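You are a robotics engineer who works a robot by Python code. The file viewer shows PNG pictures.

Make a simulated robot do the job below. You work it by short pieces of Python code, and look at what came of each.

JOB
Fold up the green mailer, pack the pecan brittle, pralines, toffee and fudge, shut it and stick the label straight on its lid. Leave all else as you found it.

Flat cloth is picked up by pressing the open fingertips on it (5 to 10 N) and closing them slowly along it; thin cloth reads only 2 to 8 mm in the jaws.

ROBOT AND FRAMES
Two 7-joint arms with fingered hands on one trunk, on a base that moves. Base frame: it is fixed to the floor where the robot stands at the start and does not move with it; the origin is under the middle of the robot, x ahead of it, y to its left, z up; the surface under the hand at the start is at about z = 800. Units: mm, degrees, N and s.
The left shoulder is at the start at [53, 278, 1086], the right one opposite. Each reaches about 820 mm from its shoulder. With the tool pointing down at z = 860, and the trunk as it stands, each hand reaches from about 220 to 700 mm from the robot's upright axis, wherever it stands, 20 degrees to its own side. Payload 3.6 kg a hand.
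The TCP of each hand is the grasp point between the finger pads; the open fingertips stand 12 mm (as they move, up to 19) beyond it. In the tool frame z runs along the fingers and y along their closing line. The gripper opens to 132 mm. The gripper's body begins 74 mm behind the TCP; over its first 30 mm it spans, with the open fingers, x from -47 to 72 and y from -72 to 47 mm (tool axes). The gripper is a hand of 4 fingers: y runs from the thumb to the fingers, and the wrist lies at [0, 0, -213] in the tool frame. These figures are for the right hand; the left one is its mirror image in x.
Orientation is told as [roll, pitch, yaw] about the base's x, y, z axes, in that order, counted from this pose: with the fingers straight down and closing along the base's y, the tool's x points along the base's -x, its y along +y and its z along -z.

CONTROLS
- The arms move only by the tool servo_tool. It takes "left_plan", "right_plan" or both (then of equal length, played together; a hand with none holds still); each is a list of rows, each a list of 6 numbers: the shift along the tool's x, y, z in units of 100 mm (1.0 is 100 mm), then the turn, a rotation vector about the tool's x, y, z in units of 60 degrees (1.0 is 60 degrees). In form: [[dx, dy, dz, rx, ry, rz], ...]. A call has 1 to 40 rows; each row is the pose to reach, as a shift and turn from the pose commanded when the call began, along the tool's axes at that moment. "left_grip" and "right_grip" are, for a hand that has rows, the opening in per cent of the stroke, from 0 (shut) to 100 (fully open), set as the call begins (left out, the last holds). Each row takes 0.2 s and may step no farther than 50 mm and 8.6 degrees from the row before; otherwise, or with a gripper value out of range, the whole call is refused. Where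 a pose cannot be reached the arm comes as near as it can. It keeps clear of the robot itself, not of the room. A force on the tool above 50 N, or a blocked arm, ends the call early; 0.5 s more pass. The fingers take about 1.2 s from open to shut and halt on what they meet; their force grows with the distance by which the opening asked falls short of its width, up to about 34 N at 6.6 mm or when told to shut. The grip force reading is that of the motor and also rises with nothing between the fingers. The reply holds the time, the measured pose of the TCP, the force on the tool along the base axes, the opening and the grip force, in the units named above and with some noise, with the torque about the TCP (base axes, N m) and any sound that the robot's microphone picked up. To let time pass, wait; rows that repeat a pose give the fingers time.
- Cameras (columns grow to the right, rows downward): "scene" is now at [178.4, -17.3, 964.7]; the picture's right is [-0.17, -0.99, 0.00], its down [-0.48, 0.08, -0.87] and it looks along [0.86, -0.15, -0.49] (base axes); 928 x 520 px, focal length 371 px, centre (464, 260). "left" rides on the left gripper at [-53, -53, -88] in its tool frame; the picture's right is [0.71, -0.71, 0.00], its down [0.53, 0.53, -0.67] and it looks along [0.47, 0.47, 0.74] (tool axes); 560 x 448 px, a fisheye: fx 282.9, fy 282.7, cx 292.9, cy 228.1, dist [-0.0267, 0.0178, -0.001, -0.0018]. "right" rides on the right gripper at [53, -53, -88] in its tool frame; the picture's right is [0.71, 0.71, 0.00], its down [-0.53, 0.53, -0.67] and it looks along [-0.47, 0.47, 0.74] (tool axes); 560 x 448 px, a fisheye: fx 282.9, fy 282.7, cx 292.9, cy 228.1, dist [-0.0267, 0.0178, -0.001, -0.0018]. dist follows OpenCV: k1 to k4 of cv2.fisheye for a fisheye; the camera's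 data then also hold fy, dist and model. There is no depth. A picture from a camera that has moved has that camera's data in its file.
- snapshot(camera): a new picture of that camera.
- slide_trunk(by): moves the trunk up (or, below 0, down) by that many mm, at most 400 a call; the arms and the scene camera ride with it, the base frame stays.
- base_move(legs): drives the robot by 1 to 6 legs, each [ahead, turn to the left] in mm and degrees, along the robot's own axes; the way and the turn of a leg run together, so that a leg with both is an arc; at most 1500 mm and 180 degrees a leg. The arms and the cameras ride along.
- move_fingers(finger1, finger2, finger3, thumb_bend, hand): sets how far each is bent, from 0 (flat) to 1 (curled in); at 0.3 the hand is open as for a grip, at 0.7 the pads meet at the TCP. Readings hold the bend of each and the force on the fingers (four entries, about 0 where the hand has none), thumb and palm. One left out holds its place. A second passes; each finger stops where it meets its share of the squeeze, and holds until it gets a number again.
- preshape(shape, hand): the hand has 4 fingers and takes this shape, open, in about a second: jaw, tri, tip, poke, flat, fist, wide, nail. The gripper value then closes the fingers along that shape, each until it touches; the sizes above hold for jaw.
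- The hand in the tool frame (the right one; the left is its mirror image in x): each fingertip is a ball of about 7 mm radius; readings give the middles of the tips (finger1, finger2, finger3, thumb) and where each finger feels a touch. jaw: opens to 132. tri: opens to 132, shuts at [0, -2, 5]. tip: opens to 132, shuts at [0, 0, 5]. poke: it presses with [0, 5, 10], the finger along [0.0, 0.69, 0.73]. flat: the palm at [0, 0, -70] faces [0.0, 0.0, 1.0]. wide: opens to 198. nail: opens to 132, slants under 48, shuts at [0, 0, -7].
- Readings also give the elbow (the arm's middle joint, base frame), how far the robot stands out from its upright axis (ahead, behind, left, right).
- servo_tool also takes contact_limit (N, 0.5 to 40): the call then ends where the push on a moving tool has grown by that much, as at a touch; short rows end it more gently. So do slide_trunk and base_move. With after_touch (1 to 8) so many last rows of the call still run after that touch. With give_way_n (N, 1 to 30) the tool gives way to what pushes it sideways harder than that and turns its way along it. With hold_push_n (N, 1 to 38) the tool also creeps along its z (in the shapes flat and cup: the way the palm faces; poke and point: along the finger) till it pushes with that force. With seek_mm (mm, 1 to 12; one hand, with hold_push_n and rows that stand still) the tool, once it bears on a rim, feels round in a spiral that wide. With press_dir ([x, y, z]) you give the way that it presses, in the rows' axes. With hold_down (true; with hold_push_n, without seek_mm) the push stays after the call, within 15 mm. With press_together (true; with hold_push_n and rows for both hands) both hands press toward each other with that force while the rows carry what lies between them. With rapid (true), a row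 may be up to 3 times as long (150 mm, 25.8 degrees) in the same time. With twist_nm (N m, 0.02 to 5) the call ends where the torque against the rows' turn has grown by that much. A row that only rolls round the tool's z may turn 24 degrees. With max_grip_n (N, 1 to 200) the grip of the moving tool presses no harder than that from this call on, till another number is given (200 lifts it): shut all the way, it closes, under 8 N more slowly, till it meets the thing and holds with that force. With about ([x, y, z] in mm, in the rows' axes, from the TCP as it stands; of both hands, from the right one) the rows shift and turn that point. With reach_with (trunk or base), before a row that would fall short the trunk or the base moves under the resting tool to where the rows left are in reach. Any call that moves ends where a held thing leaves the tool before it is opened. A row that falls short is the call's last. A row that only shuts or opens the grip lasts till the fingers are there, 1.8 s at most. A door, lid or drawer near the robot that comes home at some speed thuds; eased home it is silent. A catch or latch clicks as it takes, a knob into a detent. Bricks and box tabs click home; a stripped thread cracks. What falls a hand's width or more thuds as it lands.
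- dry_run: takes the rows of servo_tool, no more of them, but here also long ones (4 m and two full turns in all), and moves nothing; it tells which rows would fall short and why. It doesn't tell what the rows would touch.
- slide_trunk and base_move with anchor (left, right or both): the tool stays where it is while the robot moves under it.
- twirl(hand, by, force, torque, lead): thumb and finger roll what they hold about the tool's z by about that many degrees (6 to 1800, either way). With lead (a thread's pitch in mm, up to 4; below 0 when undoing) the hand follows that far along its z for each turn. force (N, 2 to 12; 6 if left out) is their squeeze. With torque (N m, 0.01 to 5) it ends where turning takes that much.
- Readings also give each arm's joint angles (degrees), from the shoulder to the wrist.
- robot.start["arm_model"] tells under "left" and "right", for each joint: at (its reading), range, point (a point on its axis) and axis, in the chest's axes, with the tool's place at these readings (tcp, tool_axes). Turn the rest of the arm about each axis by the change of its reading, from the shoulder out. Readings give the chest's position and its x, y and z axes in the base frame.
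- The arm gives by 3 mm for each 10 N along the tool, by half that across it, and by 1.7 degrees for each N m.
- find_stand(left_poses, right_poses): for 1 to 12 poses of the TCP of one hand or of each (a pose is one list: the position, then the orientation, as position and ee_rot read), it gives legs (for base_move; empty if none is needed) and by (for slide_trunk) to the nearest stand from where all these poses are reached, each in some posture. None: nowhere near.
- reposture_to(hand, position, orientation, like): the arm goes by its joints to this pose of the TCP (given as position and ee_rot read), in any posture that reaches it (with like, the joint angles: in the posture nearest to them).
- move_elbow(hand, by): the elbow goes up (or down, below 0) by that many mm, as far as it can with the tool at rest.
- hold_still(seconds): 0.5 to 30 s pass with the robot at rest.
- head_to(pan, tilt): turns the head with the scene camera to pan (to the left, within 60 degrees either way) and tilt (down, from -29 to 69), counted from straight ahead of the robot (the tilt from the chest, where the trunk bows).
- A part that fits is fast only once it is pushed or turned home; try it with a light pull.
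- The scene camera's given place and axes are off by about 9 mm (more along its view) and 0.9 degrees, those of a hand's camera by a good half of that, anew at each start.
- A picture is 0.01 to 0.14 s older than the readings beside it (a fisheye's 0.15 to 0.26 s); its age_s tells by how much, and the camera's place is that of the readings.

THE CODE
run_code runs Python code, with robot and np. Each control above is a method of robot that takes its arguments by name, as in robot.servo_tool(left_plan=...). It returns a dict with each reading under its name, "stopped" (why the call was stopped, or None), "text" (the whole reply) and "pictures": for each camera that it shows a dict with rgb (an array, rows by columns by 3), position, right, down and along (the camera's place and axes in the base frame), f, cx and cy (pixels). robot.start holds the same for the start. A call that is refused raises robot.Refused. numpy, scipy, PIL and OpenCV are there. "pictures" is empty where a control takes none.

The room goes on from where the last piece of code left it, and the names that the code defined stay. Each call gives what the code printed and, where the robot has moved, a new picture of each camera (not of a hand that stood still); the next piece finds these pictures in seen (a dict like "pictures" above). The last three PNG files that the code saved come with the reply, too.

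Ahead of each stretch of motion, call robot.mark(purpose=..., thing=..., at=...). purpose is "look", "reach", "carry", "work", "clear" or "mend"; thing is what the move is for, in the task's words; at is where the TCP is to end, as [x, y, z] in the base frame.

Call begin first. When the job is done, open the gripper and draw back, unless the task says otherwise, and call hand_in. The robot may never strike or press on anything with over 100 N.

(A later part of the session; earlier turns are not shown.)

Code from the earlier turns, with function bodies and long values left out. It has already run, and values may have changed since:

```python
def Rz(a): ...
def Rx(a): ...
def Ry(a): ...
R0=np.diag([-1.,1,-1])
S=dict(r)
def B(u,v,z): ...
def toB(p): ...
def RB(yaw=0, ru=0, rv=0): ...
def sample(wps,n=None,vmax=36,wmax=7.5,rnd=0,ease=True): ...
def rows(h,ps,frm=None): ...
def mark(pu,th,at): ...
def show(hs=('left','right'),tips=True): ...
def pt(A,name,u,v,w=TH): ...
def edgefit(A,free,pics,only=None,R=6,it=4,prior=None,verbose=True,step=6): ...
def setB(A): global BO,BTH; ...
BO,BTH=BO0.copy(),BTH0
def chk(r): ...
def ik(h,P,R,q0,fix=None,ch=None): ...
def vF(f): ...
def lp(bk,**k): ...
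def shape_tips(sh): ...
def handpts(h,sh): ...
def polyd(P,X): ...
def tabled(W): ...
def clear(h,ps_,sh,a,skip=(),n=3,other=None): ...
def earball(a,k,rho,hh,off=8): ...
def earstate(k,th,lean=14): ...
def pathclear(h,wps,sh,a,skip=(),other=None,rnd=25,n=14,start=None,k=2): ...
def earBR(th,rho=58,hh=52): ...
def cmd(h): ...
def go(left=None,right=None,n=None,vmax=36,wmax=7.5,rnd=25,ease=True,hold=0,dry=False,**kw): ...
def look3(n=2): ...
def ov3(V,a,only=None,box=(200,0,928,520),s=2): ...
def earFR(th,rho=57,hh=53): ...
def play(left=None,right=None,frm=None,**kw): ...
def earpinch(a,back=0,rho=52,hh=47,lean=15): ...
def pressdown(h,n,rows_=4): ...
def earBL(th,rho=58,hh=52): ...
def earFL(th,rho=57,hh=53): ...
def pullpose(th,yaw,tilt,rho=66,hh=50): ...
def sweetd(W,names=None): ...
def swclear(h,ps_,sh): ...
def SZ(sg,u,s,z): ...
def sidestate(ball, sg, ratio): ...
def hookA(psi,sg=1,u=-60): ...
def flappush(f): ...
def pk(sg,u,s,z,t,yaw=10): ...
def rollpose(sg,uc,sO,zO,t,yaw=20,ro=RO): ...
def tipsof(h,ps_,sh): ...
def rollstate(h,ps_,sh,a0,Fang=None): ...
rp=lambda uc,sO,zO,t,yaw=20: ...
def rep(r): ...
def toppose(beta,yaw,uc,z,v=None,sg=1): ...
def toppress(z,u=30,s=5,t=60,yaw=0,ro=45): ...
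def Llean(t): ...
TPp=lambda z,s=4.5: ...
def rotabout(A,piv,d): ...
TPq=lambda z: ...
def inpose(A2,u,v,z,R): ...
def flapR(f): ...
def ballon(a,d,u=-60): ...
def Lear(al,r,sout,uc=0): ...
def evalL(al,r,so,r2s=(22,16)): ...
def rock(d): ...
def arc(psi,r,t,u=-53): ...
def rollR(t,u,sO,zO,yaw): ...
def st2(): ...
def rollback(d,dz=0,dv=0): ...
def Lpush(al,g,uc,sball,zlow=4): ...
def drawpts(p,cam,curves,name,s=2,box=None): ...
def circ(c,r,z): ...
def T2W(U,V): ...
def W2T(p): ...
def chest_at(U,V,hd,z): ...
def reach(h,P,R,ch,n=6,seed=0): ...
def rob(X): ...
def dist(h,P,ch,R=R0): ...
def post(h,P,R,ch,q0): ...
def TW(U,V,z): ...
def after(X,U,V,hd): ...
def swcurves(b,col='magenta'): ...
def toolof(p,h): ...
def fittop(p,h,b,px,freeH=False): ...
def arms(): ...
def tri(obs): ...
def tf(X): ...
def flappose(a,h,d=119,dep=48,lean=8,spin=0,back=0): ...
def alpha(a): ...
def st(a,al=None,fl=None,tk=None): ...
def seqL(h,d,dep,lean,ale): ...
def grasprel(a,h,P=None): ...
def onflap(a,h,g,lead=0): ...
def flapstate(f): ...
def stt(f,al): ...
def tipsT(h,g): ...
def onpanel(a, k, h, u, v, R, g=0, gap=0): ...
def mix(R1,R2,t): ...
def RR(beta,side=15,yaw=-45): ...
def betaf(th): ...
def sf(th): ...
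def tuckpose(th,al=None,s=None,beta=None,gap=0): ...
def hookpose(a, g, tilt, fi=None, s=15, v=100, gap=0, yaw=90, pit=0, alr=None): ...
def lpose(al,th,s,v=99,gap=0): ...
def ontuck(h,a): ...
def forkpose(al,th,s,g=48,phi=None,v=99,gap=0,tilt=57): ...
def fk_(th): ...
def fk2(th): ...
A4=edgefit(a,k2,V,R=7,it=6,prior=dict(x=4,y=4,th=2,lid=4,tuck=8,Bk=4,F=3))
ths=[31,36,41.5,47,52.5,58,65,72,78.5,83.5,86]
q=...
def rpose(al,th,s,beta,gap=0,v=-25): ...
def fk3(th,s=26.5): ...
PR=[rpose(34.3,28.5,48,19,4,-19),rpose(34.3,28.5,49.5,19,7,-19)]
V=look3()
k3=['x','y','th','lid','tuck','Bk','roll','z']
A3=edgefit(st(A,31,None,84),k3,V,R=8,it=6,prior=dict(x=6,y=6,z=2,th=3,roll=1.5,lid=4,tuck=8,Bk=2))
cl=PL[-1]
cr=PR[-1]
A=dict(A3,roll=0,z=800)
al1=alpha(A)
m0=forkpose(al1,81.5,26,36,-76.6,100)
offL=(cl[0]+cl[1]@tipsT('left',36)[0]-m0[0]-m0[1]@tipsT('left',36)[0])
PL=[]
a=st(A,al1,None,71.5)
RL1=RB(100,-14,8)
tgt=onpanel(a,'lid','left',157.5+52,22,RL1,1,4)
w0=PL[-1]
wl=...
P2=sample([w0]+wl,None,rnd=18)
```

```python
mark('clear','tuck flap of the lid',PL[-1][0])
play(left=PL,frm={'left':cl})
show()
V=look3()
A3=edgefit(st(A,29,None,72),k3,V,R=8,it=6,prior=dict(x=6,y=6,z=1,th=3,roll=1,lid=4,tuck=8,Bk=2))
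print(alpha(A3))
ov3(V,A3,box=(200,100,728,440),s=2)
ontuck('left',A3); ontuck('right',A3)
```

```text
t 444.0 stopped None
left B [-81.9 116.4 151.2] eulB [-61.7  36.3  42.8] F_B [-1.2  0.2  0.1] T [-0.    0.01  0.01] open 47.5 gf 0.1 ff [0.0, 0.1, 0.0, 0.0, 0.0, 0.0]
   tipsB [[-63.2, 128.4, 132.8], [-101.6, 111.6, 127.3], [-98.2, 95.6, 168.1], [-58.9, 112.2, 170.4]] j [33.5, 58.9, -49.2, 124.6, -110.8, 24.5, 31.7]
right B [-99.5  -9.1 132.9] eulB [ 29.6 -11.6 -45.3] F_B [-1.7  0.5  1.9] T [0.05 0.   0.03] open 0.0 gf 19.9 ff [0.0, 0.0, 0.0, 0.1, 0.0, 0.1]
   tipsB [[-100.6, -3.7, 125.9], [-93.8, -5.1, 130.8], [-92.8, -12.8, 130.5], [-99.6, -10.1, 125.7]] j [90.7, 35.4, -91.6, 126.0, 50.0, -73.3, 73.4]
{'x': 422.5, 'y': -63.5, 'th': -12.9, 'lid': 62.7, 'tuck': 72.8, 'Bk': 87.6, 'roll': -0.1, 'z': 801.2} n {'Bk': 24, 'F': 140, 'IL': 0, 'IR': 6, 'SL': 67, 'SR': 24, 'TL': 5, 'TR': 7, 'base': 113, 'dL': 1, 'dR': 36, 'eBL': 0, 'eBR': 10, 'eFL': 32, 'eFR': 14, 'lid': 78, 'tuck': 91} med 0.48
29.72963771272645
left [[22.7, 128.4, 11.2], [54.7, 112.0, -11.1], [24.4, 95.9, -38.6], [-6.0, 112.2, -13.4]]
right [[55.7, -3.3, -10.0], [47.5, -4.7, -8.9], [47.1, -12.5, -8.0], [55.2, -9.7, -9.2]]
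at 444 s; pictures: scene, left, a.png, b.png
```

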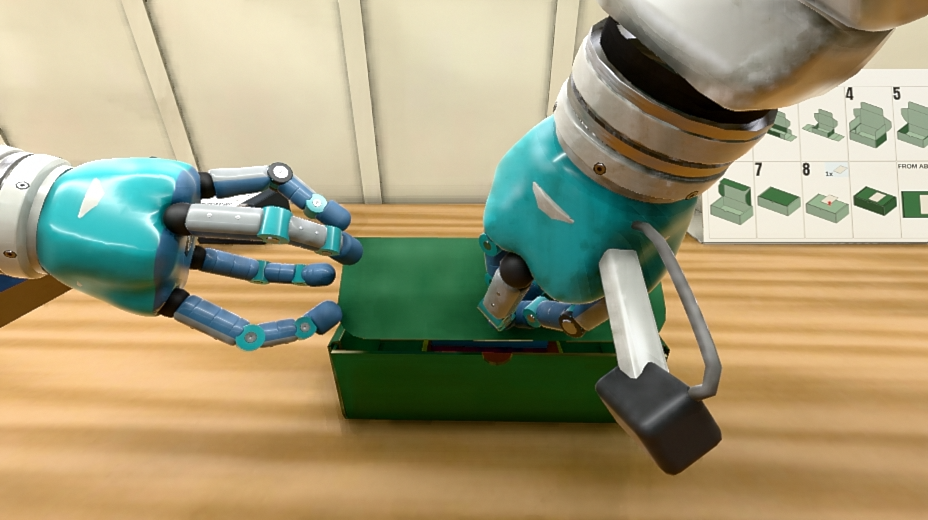

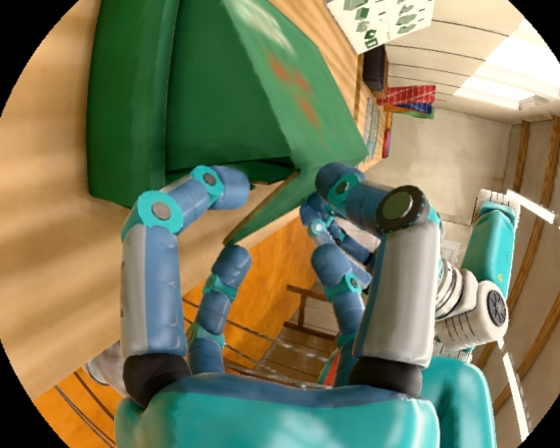

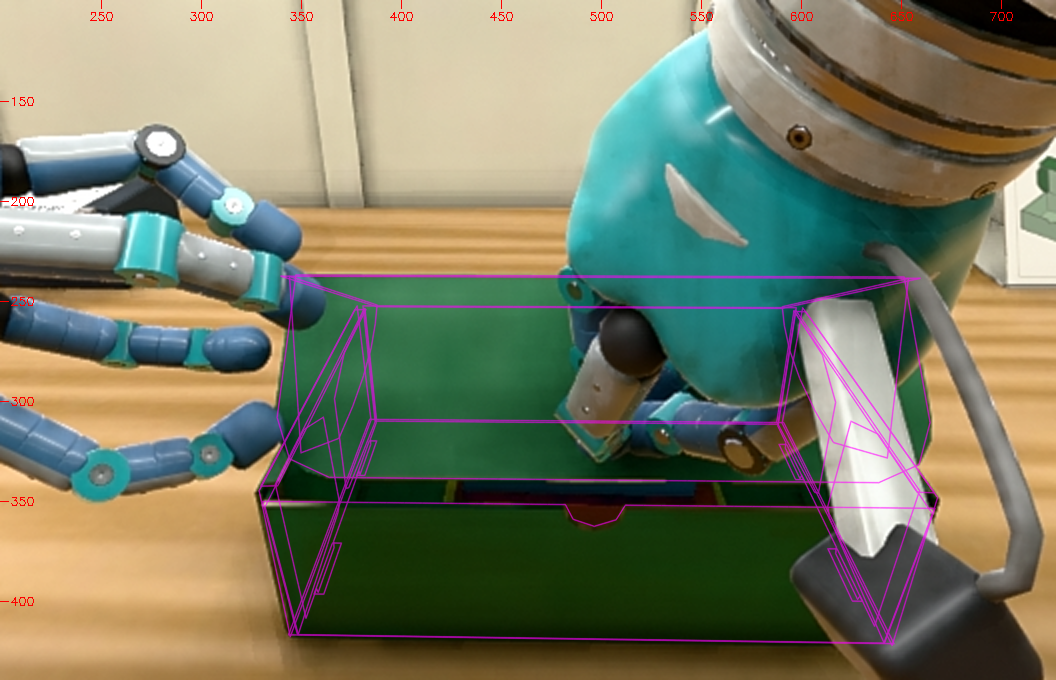

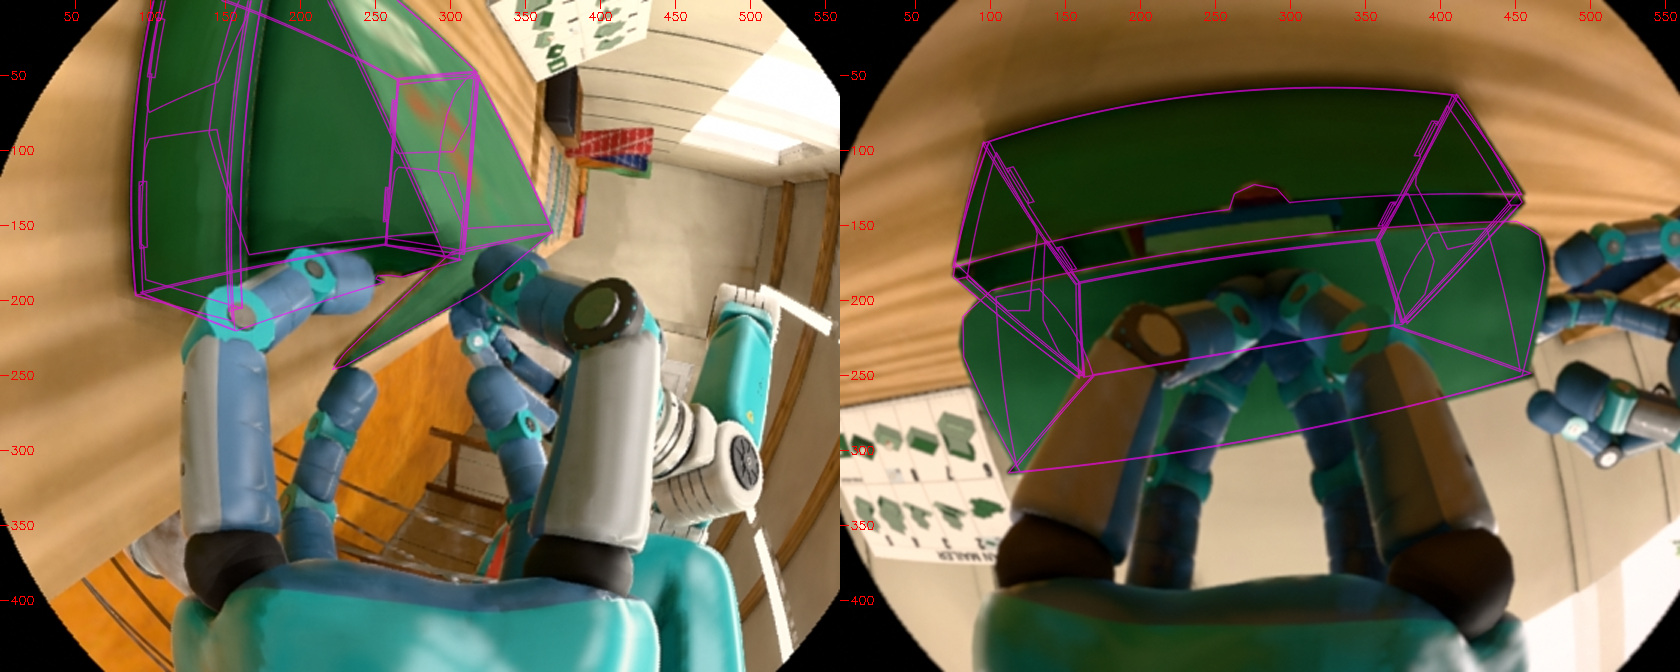

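```python
w0=PL[-1]
A=dict(A3,roll=0,z=800); setB(A); al1=alpha(A)
tgt=onpanel(A,'lid','left',157.5+52,20,RL1,1,5)
wl=[(w0[0]+Rz(BTH)@np.array([8,12,40]),mix(w0[1],RL1,0.3)),(B(-25,85,192),mix(w0[1],RL1,0.75)),(tgt[0]+Rz(BTH)@np.array([2,6,22]),RL1),tgt]
P2=sample([w0]+wl,14,rnd=18)
mark('reach','lid of the green mailer',tgt[0])
chk(play(left=P2,frm={'left':w0},left_grip=1))
t2=onpanel(A,'lid','left',157.5+52,20,RL1,1,-5)
r=play(left=[((tgt[0]*(1-t)+t2[0]*t),RL1) for t in(0.35,0.6,0.8,1)],frm={'left':tgt},contact_limit=3.5)
show()
V=look3()
A3=edgefit(A,k3,V,R=6,it=5,prior=dict(x=6,y=6,z=1,th=3,roll=1,lid=4,tuck=8,Bk=2))
print(alpha(A3))
ov3(V,A3,box=(200,100,728,440),s=2)
ontuck('right',A3)
```

```text
t 448.9 stopped stopped in row 4 (left hand): the force on the tool changed by as much as was asked; the commanded pose now lies on the row's line, as far along as the tool got
left B [ 43.2  22.4 114. ] eulB [ 10.4  12.2 101.6] F_B [-0.2 -0.7 -0.4] T [-0.02 -0.02 -0.01] open 0.0 gf 20.3 ff [0.0, 0.0, 0.0, 0.1, 0.0, 0.0]
   tipsB [[40.8, 27.7, 108.4], [38.1, 19.4, 108.7], [43.3, 15.5, 108.7], [47.0, 21.8, 106.7]] j [81.0, 13.2, -63.4, 48.0, -89.7, 85.1, 56.6]
right B [-99.8  -7.5 131.9] eulB [ 29.5 -11.7 -46. ] F_B [-1.3 -0.5 -0.1] T [-0.    0.01 -0.01] open 0.0 gf 19.9 ff [0.0, 0.1, 0.0, 0.0, 0.0, 0.0]
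   tipsB [[-100.8, -2.1, 124.9], [-94.0, -3.6, 129.8], [-93.2, -11.3, 129.5], [-99.9, -9.6, 126.0]] j [90.8, 35.5, -91.5, 126.0, 50.1, -73.3, 73.3]
   | stopped in row 4 (left hand): the force on the tool changed by as much as was asked; the commanded pose now lies on the row's line, as far along as the tool got
{'x': 428.2, 'y': -64.3, 'th': -12.9, 'lid': 68.1, 'tuck': 53.4, 'Bk': 88.2, 'roll': 0.1, 'z': 799.8} n {'Bk': 49, 'F': 118, 'IL': 1, 'IR': 7, 'SL': 50, 'SR': 33, 'TL': 24, 'TR': 4, 'base': 118, 'dL': 29, 'dR': 15, 'eBL': 0, 'eBR': 18, 'eFL': 24, 'eFR': 12, 'lid': 36, 'tuck': 32} med 0.31
23.754251078968977
right [[48.5, -2.2, -9.1], [40.2, -3.7, -9.9], [39.6, -11.4, -9.3], [47.1, -9.7, -9.6]]
at 449 s; pictures: scene, left, a.png, b.png
```

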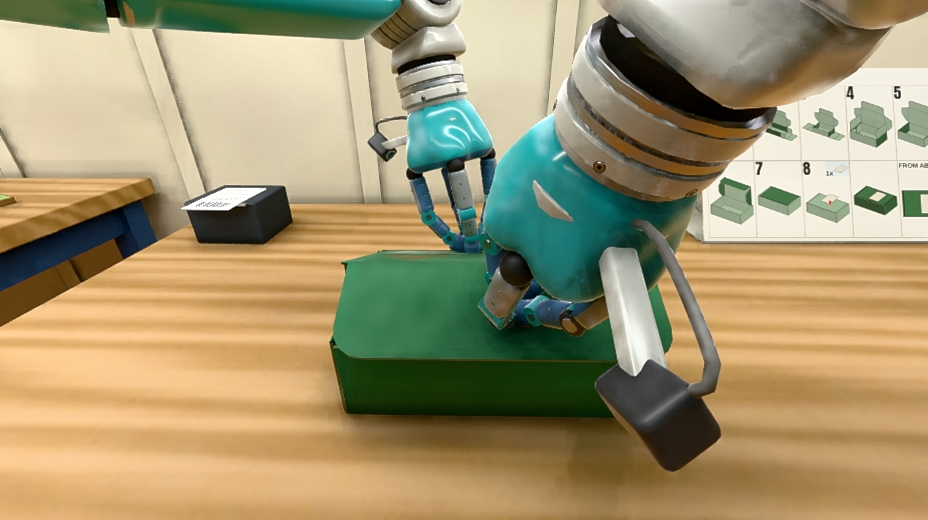

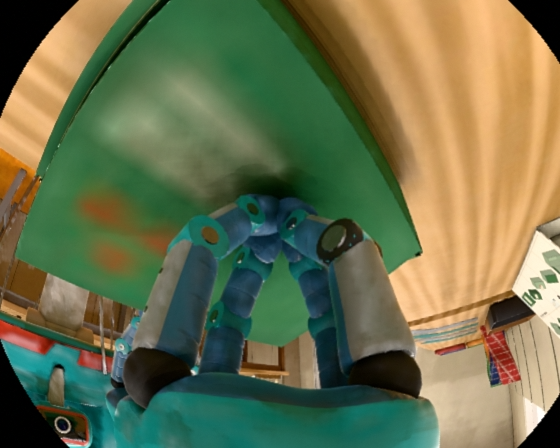

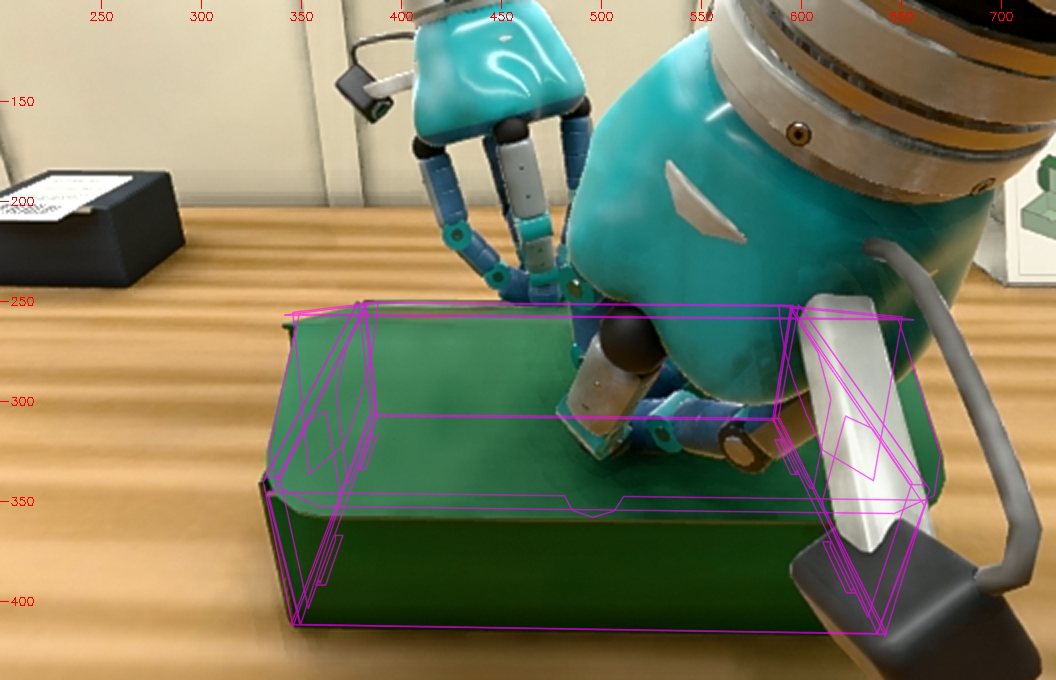

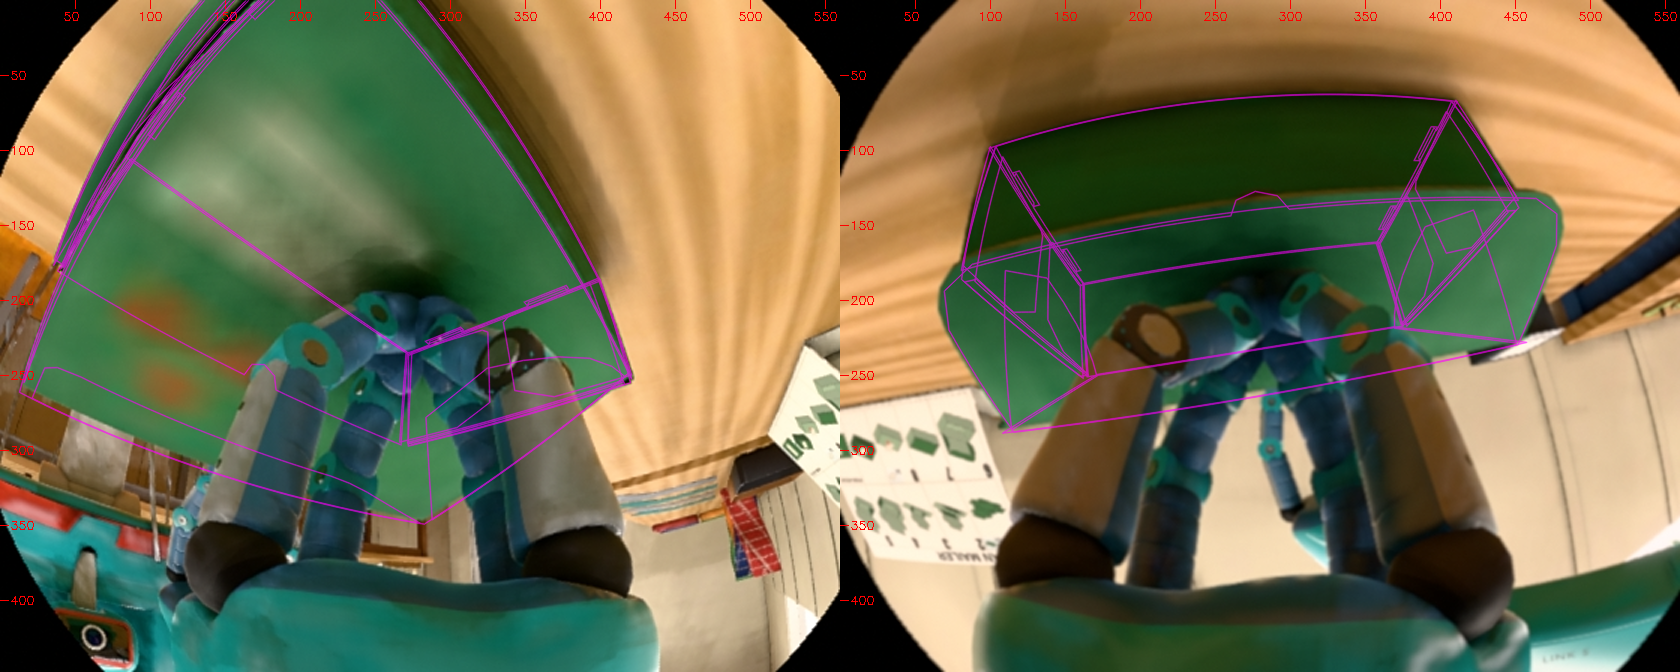

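```python
a=dict(A3,z=800,roll=0,tuck=52); a['lid']=180-a['Bk']-22.3
A3=edgefit(a,['x','y','th','lid','tuck','Bk'],V,R=5,it=5,prior=dict(x=3,y=3,th=2,lid=3,tuck=5,Bk=2)); print(alpha(A3))
A=dict(A3); setB(A)
hinge=toB(pt(A,'Bk',157.5,0,0)); print('hinge',hinge.round(1))
cl=cmd('left'); cr=cmd('right')
RL2=RB(135,-20,-3)
a=st(A,29,None,43); a2=dict(a,Bk=85.3); a2['lid']=180-85.3-29
for du in(94,96,98,100):
    P=(B(du,12,73)-RL2@np.array([0,0,5.]),RL2); print(du,clear('left',P,1,a2,n=3))
blk=(B(99,12,73)-RL2@np.array([0,0,5.]),RL2)
wl=[(cl[0]+Rz(BTH)@np.array([12,0,8]),mix(cl[1],RL2,0.2)),(blk[0]+Rz(BTH)@np.array([2,0,22]),RL2),blk]
pathclear('left',wl,1,a2,n=8,rnd=12,start=cl)
tr=rpose(29,43,56,18,0,-5)
print(toB(cr[0]).round(0),toB(tr[0]).round(0))
print(go(left=wl,right=[tr],rnd=12,dry=True))
```

```text
{'x': 428.2, 'y': -64.4, 'th': -12.9, 'lid': 69.7, 'tuck': 48.9, 'Bk': 88.0} n {'Bk': 50, 'F': 117, 'IL': 1, 'IR': 5, 'SL': 51, 'SR': 33, 'TL': 24, 'TR': 3, 'base': 118, 'dL': 34, 'dR': 14, 'eBL': 0, 'eBR': 18, 'eFL': 24, 'eFR': 12, 'lid': 84, 'tuck': 76} med 0.32
22.29982365036922
hinge [83.8  0.  77.9]
94 [(-8.9, 'lid', 'f0l1'), (-7.3, 'Bk', 'f0l2'), (39.5, 'dL', 'cam')]
96 [(-8.2, 'lid', 'f0l1'), (-7.3, 'Bk', 'f0l2'), (40.4, 'dL', 'cam')]
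98 [(-7.7, 'Bk', 'f0l2'), (-7.2, 'lid', 'f0l1'), (41.4, 'dL', 'cam')]
100 [(-8.1, 'lid', 'f0l2'), (-6.9, 'Bk', 'f0l2'), (42.3, 'dL', 'cam')]
  0 [ 46.  22. 119.] [(1.3, 'lid', 'tip0'), (39.8, 'Bk', 'f3l2')]
  1 [ 54.  21. 120.] [(5.7, 'lid', 'tip0'), (35.9, 'Bk', 'f3l2')]
  2 [ 63.  20. 116.] [(6.6, 'lid', 'tip0'), (28.6, 'Bk', 'tip3')]
  3 [ 72.  18. 112.] [(7.3, 'lid', 'tip0'), (21.7, 'Bk', 'tip3')]
  4 [ 80.  17. 109.] [(8.0, 'lid', 'tip0'), (16.7, 'Bk', 'tip3')]
  5 [ 89.  16. 105.] [(8.7, 'lid', 'tip0'), (12.4, 'Bk', 'tip0')]
  6 [98. 14. 99.] [(7.7, 'lid', 'tip0'), (7.8, 'Bk', 'tip0')]
  7 [99. 14. 78.] [(-7.9, 'Bk', 'f0l2'), (-7.6, 'lid', 'f0l2')]
[-105.   -8.  132.] [-111.   -6.  153.]
every row is in reach
left fingertips at the last pose, as now bent (base frame): [[524.0, -70.0, 871.0], [523.0, -78.0, 873.0], [530.0, -81.0, 873.0], [531.0, -73.0, 871.0]]
right fingertips at the last pose, as now bent (base frame): [[319.0, -41.0, 946.0], [325.0, -43.0, 950.0], [325.0, -51.0, 949.0], [318.0, -48.0, 947.0]]
at 449 s; pictures: scene
```

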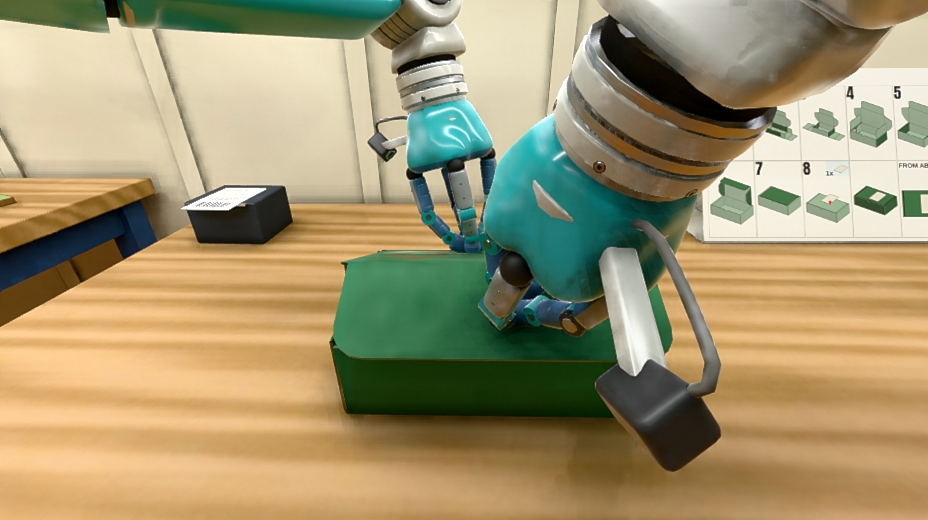

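```python
def blockpose(u,v,z,g=58,tilt=50,phi=-3):
    R=Rz(BTH)@Ry(phi)@Rx(-tilt)@Rz(90)@R0
    return (B(u,v,z)-R@tipsT('left',g)[0],R)
a3=dict(a2); a3['lid']=180-85.3-32
for g,tilt,phi,z in[(58,50,-3,68),(58,50,0,68),(58,57,0,68),(70,50,0,68),(70,45,0,66),(70,45,-4,66)]:
    P=blockpose(95,-3,z,g,tilt,phi); X,r_,nm=handpts('left',g); W=toB(P[0])+X@(Rz(-BTH)@P[1]).T
    print(g,tilt,phi,clear('left',P,g,a3,n=3),clear('left',P,g,a3,skip=[('f0','lid'),('tip0','lid'),('f0','Bk'),('tip0','Bk')],n=1),toB(P[0]+P[1]@np.array([0,0,-213])).round(0))
blk=blockpose(95,-3,67,70,48,-1)
wl=[(cl[0]+Rz(BTH)@np.array([18,-12,28]),mix(cl[1],blk[1],0.35)),(blk[0]+Rz(BTH)@np.array([4,0,24]),blk[1]),blk]
pathclear('left',wl,70,a2,n=10,rnd=12,start=cl,other=('right',tr,1))
print(go(left=wl,right=[tr],rnd=12,dry=True))
```

```text
58 50 -3 [(-8.2, 'lid', 'f1l2'), (-1.1, 'Bk', 'f0l1'), (59.5, 'dL', 'palm')] [(-8.2, 'lid', 'f1l2')] [ 86. 135. 243.]
58 50 0 [(-6.4, 'lid', 'tip1'), (-0.6, 'Bk', 'f0l1'), (60.8, 'base', 'tip0')] [(-6.4, 'lid', 'tip1')] [ 95. 135. 243.]
58 57 0 [(-3.6, 'lid', 'tip1'), (-0.6, 'Bk', 'f0l1'), (49.8, 'dL', 'body')] [(-3.6, 'lid', 'tip1')] [ 95. 155. 225.]
70 50 0 [(-5.4, 'lid', 'tip1'), (-0.6, 'Bk', 'f0l1'), (60.8, 'base', 'tip0')] [(-5.4, 'lid', 'tip1')] [ 95. 130. 249.]
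70 45 0 [(-8.2, 'lid', 'f1l2'), (-0.6, 'Bk', 'f0l1'), (58.9, 'base', 'tip0')] [(-8.2, 'lid', 'f1l2')] [ 95. 114. 258.]
70 45 -4 [(-6.8, 'lid', 'f1l2'), (-1.3, 'Bk', 'f0l1'), (58.6, 'dR', 'tip2')] [(-6.8, 'lid', 'f1l2')] [ 82. 114. 257.]
  0 [ 43.  18. 123.] [(-8.1, 'lid', 'f1l2'), (24.7, 'Bk', 'tip3')]
  1 [ 49.  14. 131.] [(-3.8, 'lid', 'tip0'), (30.7, 'tuck', 'f1l1')]
  2 [ 55.  10. 139.] [(3.0, 'lid', 'tip0'), (36.2, 'tuck', 'f1l2')]
  3 [ 61.   4. 141.] [(6.0, 'lid', 'tip0'), (38.4, 'Bk', 'tip0')]
  4 [ 68.  -4. 140.] [(6.4, 'lid', 'tip0'), (29.6, 'Bk', 'tip0')]
  5 [ 76. -11. 138.] [(6.9, 'lid', 'tip0'), (21.3, 'Bk', 'tip0')]
  6 [ 83. -19. 137.] [(7.5, 'lid', 'tip0'), (14.1, 'Bk', 'tip0')]
  7 [ 90. -26. 135.] [(8.4, 'lid', 'tip0'), (9.6, 'Bk', 'tip0')]
  8 [ 96. -34. 129.] [(5.7, 'Bk', 'tip0'), (5.7, 'lid', 'tip0')]
  9 [ 94. -35. 110.] [(-5.7, 'lid', 'tip1'), (-0.7, 'Bk', 'f0l1')]
every row is in reach
left fingertips at the last pose, as now bent (base frame): [[512.0, -120.0, 902.0], [506.0, -123.0, 906.0], [510.0, -129.0, 910.0], [516.0, -125.0, 906.0]]
right fingertips at the last pose, as now bent (base frame): [[319.0, -41.0, 946.0], [325.0, -43.0, 950.0], [325.0, -51.0, 949.0], [318.0, -48.0, 947.0]]
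at 449 s; pictures: scene
```

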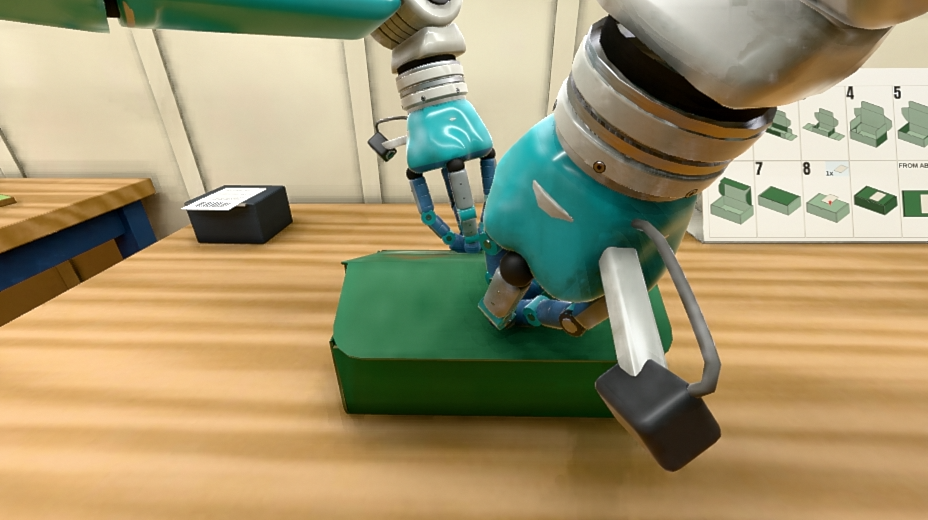

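```python
for g,tilt,phi,z in[(58,62,3,74),(58,66,3,75),(50,62,3,75),(58,62,0,75)]:
    P=blockpose(95.5,2,z,g,tilt,phi)
    print(g,tilt,phi,clear('left',P,g,a3,n=2),clear('left',P,g,a3,skip=[('f0','lid'),('tip0','lid'),('f0','Bk'),('tip0','Bk')],n=1),toB(P[0]+P[1]@np.array([0,0,-213])).round(0))
blk=blockpose(96,2,74,58,62,2)
w0=(cl[0]+Rz(BTH)@np.array([10,-3,27]),mix(cl[1],blk[1],0.2))
wl=[(B(82,-15,142),mix(cl[1],blk[1],0.8)),(blk[0]+Rz(BTH)@np.array([4,0,18]),blk[1]),blk]
pathclear('left',wl,58,a2,n=9,rnd=12,start=w0,other=('right',tr,1))
print(go(left=[w0]+wl,right=[tr],rnd=12,dry=True))
```

```text
58 62 3 [(0.1, 'Bk', 'f0l1'), (0.1, 'lid', 'f0l1')] [(6.6, 'lid', 'tip1')] [103. 173. 216.]
58 66 3 [(0.0, 'Bk', 'f0l1'), (0.0, 'lid', 'f0l1')] [(8.5, 'lid', 'f1l2')] [102. 183. 205.]
50 62 3 [(0.0, 'Bk', 'f0l1'), (0.0, 'lid', 'f0l1')] [(5.7, 'lid', 'f1l2')] [103. 176. 212.]
58 62 0 [(-0.1, 'Bk', 'f0l1'), (-0.1, 'lid', 'f0l1')] [(4.2, 'lid', 'f1l2')] [ 96. 173. 217.]
  0 [ 53.  14. 141.] [(5.7, 'lid', 'tip0'), (40.4, 'tuck', 'f1l2')]
  1 [ 58.   8. 141.] [(6.1, 'lid', 'tip0'), (42.2, 'Bk', 'tip0')]
  2 [ 64.   3. 141.] [(6.8, 'lid', 'tip0'), (36.0, 'Bk', 'tip0')]
  3 [ 69.  -2. 142.] [(7.6, 'lid', 'tip0'), (30.2, 'Bk', 'tip0')]
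  4 [ 75.  -8. 142.] [(8.6, 'lid', 'tip0'), (24.8, 'Bk', 'tip0')]
  5 [ 80. -13. 142.] [(9.8, 'lid', 'tip0'), (19.9, 'Bk', 'tip0')]
  6 [ 88. -15. 140.] [(10.2, 'lid', 'f0l2'), (13.9, 'Bk', 'f0l2')]
  7 [ 97. -15. 135.] [(8.6, 'Bk', 'f0l2'), (8.6, 'lid', 'f0l2')]
  8 [ 97. -15. 116.] [(0.5, 'Bk', 'f0l1'), (0.5, 'lid', 'f0l1')]
every row is in reach
left fingertips at the last pose, as now bent (base frame): [[519.0, -103.0, 909.0], [513.0, -105.0, 914.0], [518.0, -110.0, 918.0], [523.0, -107.0, 913.0]]
right fingertips at the last pose, as now bent (base frame): [[319.0, -41.0, 946.0], [325.0, -43.0, 950.0], [325.0, -51.0, 949.0], [318.0, -48.0, 947.0]]
at 449 s; pictures: scene
```

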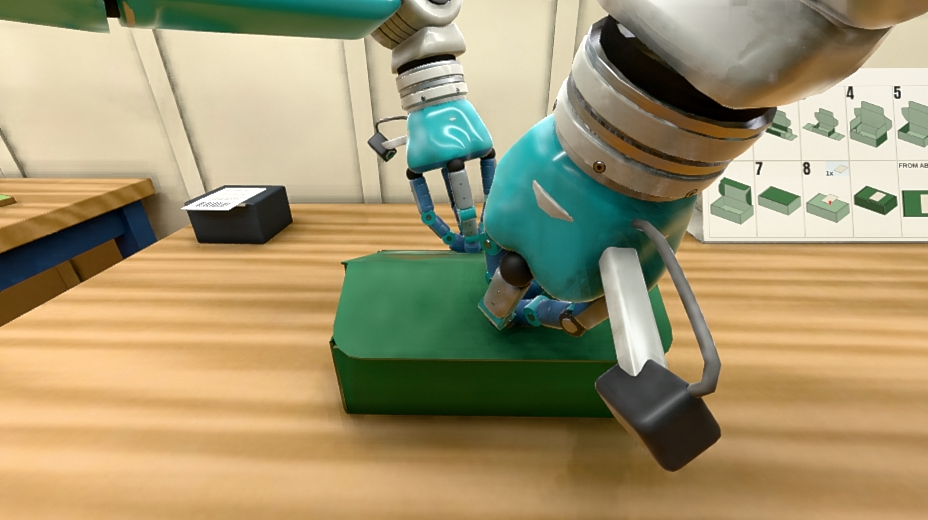

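```python
blk=blockpose(97,0,74,58,62,2)
tr=rpose(29,43,56,18,0,3)
w0=(cl[0]+Rz(BTH)@np.array([10,-3,30]),mix(cl[1],blk[1],0.2))
wl=[(B(82,-17,145),mix(cl[1],blk[1],0.8)),(blk[0]+Rz(BTH)@np.array([4,0,18]),blk[1]),blk]
Lm=[(cl[0]+(w0[0]-cl[0])*0.45,mix(cl[1],w0[1],0.45)),w0]
rm=(cr[0]+Rz(BTH)@np.array([-5,0,12]),mix(cr[1],tr[1],0.4))
mark('mend','green mailer',blk[0])
chk(play(left=Lm,right=[(cr[0]+(rm[0]-cr[0])*0.5,mix(cr[1],rm[1],0.5)),rm],frm={'left':cl,'right':cr}))
P2=sample([w0]+wl,9,rnd=12); R2=sample([rm,tr],4)
r=play(left=P2,right=R2,frm={'left':w0,'right':rm},left_grip=58)
show()
V=look3()
A3=edgefit(st(A,26,None,43),['x','y','th','lid','tuck','Bk'],V,R=10,it=6,prior=dict(x=3,y=3,th=2,lid=5,tuck=8,Bk=2))
print(alpha(A3))
ov3(V,A3,box=(200,100,728,440),s=2)
ontuck('right',A3)
```

```text
t 452.8 stopped None
left B [ 98.1 -18.7 116.2] eulB [ 4.2 61.9 93.8] F_B [-0.6 -0.1  1.2] T [-0.   -0.03 -0.01] open 76.1 gf 0.1 ff [0.0, 0.1, 0.0, 0.0, 0.1, 0.1]
   tipsB [[96.2, -2.1, 74.4], [53.1, -22.7, 115.6], [99.5, -44.8, 153.8], [142.9, -22.4, 112.5]] j [69.2, 7.8, -38.5, 26.6, -70.1, 67.6, 6.7]
right B [-109.7    1.6  153.9] eulB [ 21.8  -3.9 -43.6] F_B [-0.1 -0.1 -0.1] T [-0.03  0.01  0.  ] open 0.0 gf 19.9 ff [0.0, 0.0, 0.1, 0.0, 0.0, 0.1]
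   tipsB [[-112.1, 6.9, 147.3], [-104.6, 5.6, 150.7], [-103.6, -2.1, 150.2], [-110.9, -0.5, 148.2]] j [92.9, 37.3, -86.1, 120.7, 68.6, -68.3, 62.6]
{'x': 427.9, 'y': -64.0, 'th': -13.0, 'lid': 63.9, 'tuck': 41.6, 'Bk': 88.4} n {'Bk': 49, 'F': 149, 'IL': 9, 'IR': 11, 'SL': 33, 'SR': 53, 'TL': 5, 'TR': 7, 'base': 136, 'dL': 14, 'dR': 28, 'eBL': 6, 'eBR': 25, 'eFL': 23, 'eFR': 25, 'lid': 50, 'tuck': 83} med 0.32
27.70035945878719
right [[55.6, 6.5, -9.9], [47.4, 5.2, -11.5], [46.6, -2.5, -10.8], [54.1, -0.9, -10.5]]
at 453 s; pictures: scene, right, left, a.png, b.png
```

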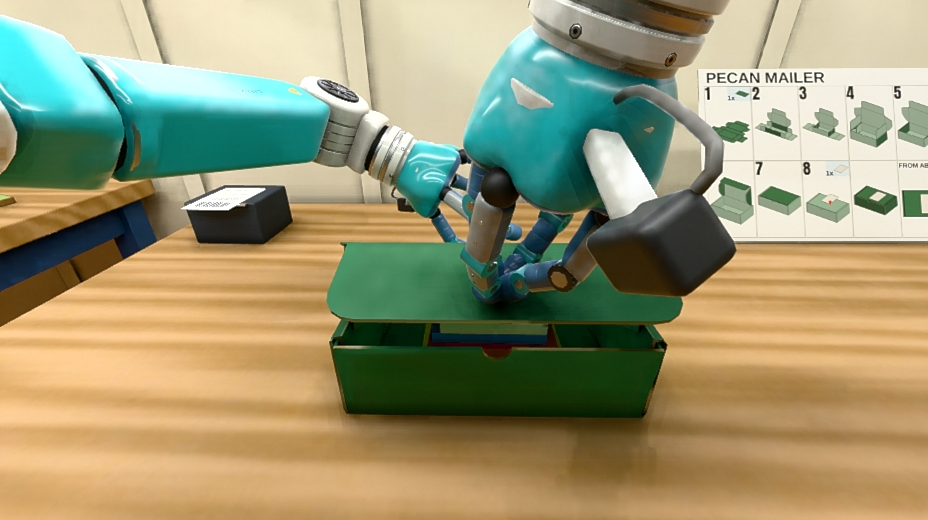

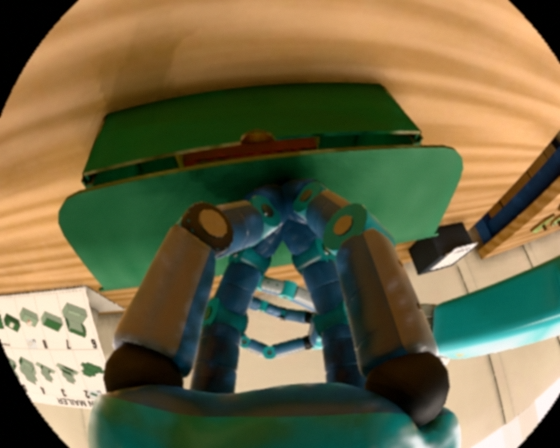

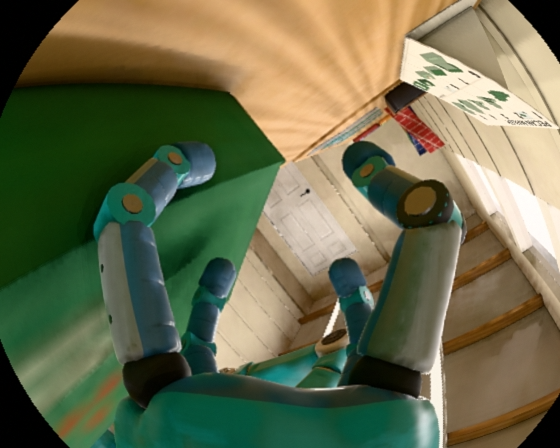

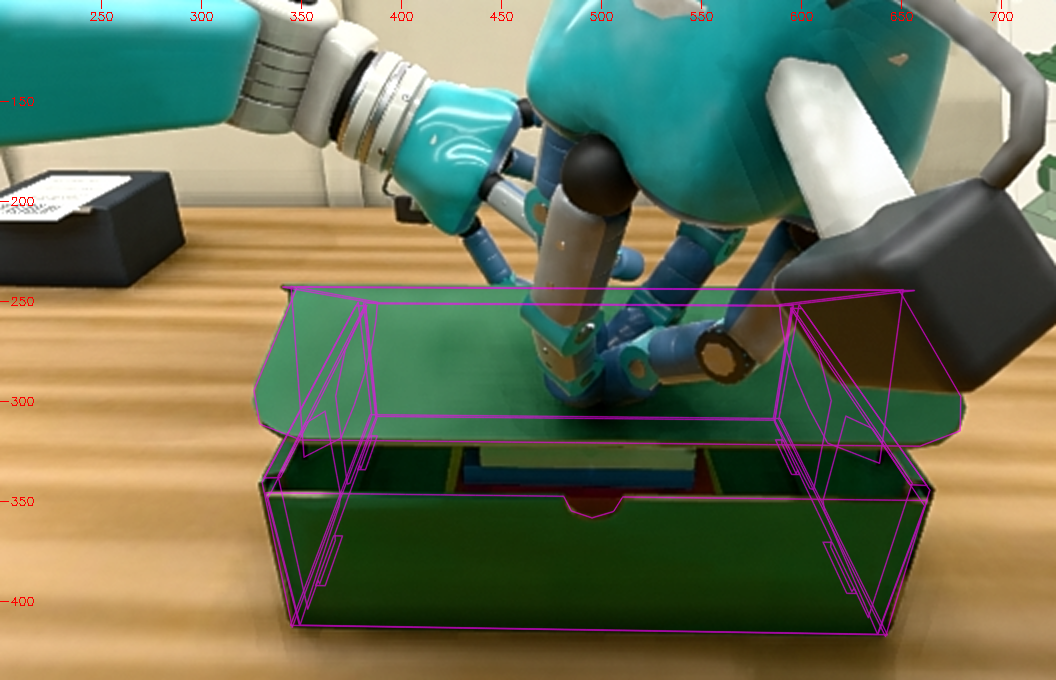

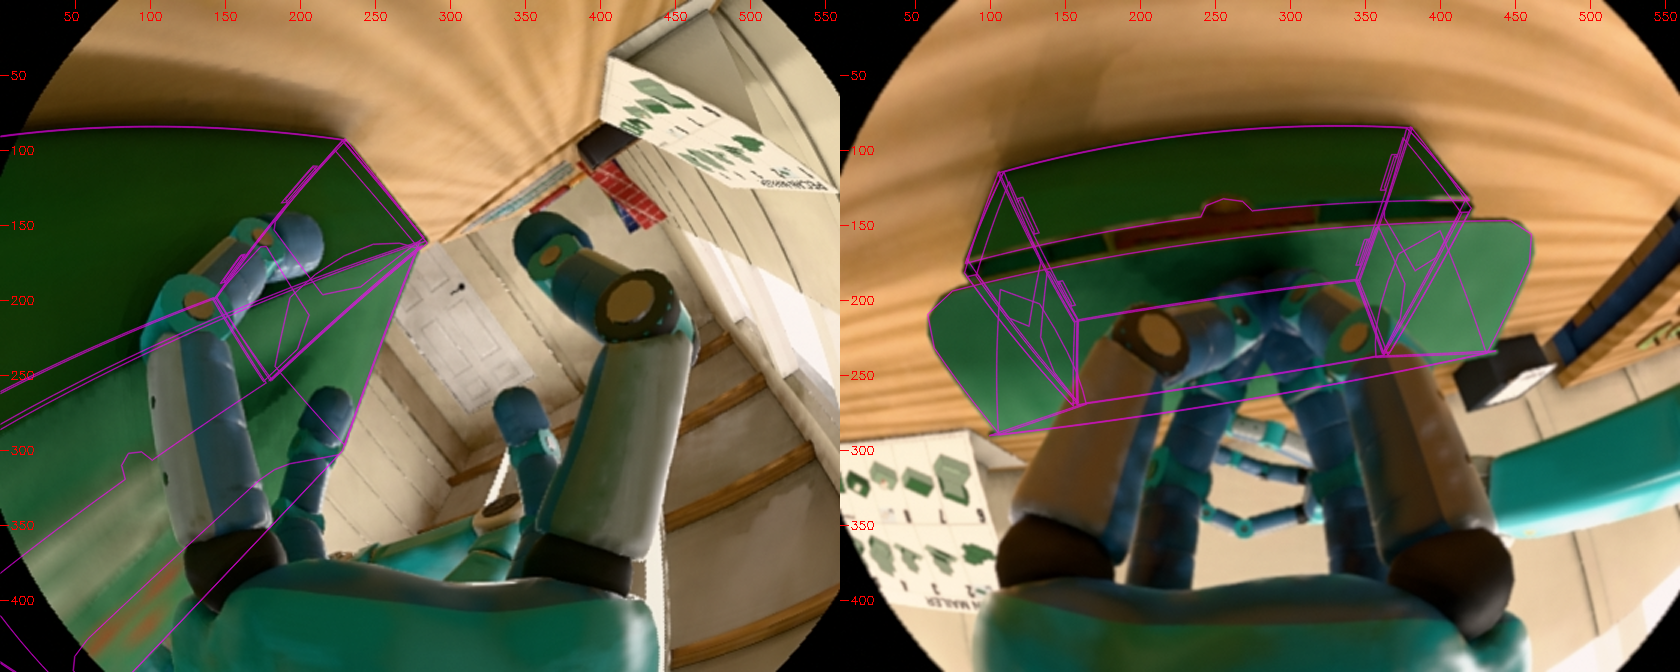

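```python
A=dict(A3); setB(A); cr=tr; cl=blk
def Astate(al,th,w):
    a=dict(A); a['Bk']=88.4-3.0*w; sh=Rz(BTH)@np.array([2.0*w,0,0]); a['x']+=sh[0]; a['y']+=sh[1]; a['lid']=180-a['Bk']-al; a['tuck']=th; return a
def rp2(al,th,s,beta,w,gap=0,v=3): return onpanel(Astate(al,th,w),'tuck','right',313+s,v,RR(beta,13),1,gap)
PR=[]
for th in[43,48,55,62,69,76,83,89,94,98,100]:
    f=(th-42)/58
    PR.append(rp2(27.7+2.0*min(1,f*1.3),th,52-4.8*f,18+17*f,np.clip((th-52)/25,0,1),0,3+3*f))
print([toB(p[0]).round(0).tolist() for p in [cr]+PR])
a=Astate(29.7,100,1); print(clear('right',PR[-1],1,a,skip=[('tip','tuck')],n=3),toB(pt(a,'tuck',384,0,0)).round(1),toB(pt(a,'F',-157.5,50)).round(1))
print(robot.dry_run(right_plan=rows('right',PR,cr))['text'][:60])
mark('work','tuck flap of the lid',PR[-1][0])
play(right=PR,frm={'right':cr})
show()
V=look3()
A3=edgefit(a,['x','y','th','lid','tuck','Bk'],V,R=9,it=6,prior=dict(x=3,y=3,th=2,lid=5,tuck=8,Bk=2))
print(alpha(A3))
ov3(V,A3,box=(200,100,728,440),s=2)
ontuck('right',A3)
```

```text
[[-111.0, 1.0, 153.0], [-109.0, 2.0, 150.0], [-108.0, 2.0, 146.0], [-105.0, 3.0, 142.0], [-101.0, 3.0, 137.0], [-96.0, 3.0, 133.0], [-91.0, 4.0, 129.0], [-87.0, 4.0, 126.0], [-83.0, 4.0, 123.0], [-80.0, 5.0, 121.0], [-78.0, 5.0, 119.0], [-76.0, 5.0, 118.0]]
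[(0.3, 'tuck', 'f2l2'), (15.2, 'lid', 'f2l1'), (25.9, 'F', 'f3l2')] [-71.2   0.   88.2] [-83.2  50.   77.8]
every row is in reach
right fingertips at the last pose, as 
t 455.4 stopped None
left B [ 98.8 -17.8 115.9] eulB [ 3.3 61.9 92.9] F_B [ 5.2  0.5 -0.2] T [ 0.   -0.23 -0.25] open 76.4 gf 0.0 ff [5.6, 0.0, 0.0, 0.1, 0.0, 0.1]
   tipsB [[97.3, -1.1, 74.1], [53.8, -21.7, 115.0], [99.9, -43.9, 153.5], [143.6, -21.6, 112.5]] j [69.3, 7.9, -38.2, 26.5, -70.3, 67.8, 6.3]
right B [-79.5   3.7 118.3] eulB [ 33.9 -15.5 -45.4] F_B [-9.3 -1.   4.9] T [-0.03 -0.06  0.01] open 0.0 gf 20.2 ff [0.1, 0.1, 0.0, 0.0, 0.1, 0.0]
   tipsB [[-79.9, 9.1, 111.3], [-73.7, 7.8, 116.7], [-72.5, 0.1, 116.5], [-78.1, 2.8, 111.8]] j [89.7, 32.5, -94.3, 121.7, 42.1, -72.6, 73.0]
   | left_touch: [[-55.6, 5.8, -19.9], -, -, -]
{'x': 435.7, 'y': -66.5, 'th': -13.6, 'lid': 68.9, 'tuck': 85.0, 'Bk': 87.7} n {'Bk': 58, 'F': 124, 'IL': 0, 'IR': 4, 'SL': 38, 'SR': 54, 'TL': 10, 'TR': 9, 'base': 116, 'dL': 31, 'dR': 37, 'eBL': 0, 'eBR': 16, 'eFL': 24, 'eFR': 31, 'lid': 78, 'tuck': 52} med 0.51
23.442150403441445
right [[38.8, 8.8, -11.1], [31.0, 7.6, -8.2], [30.6, -0.1, -7.0], [37.4, 2.5, -9.7]]
at 455 s; pictures: scene, right, a.png, b.png
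```

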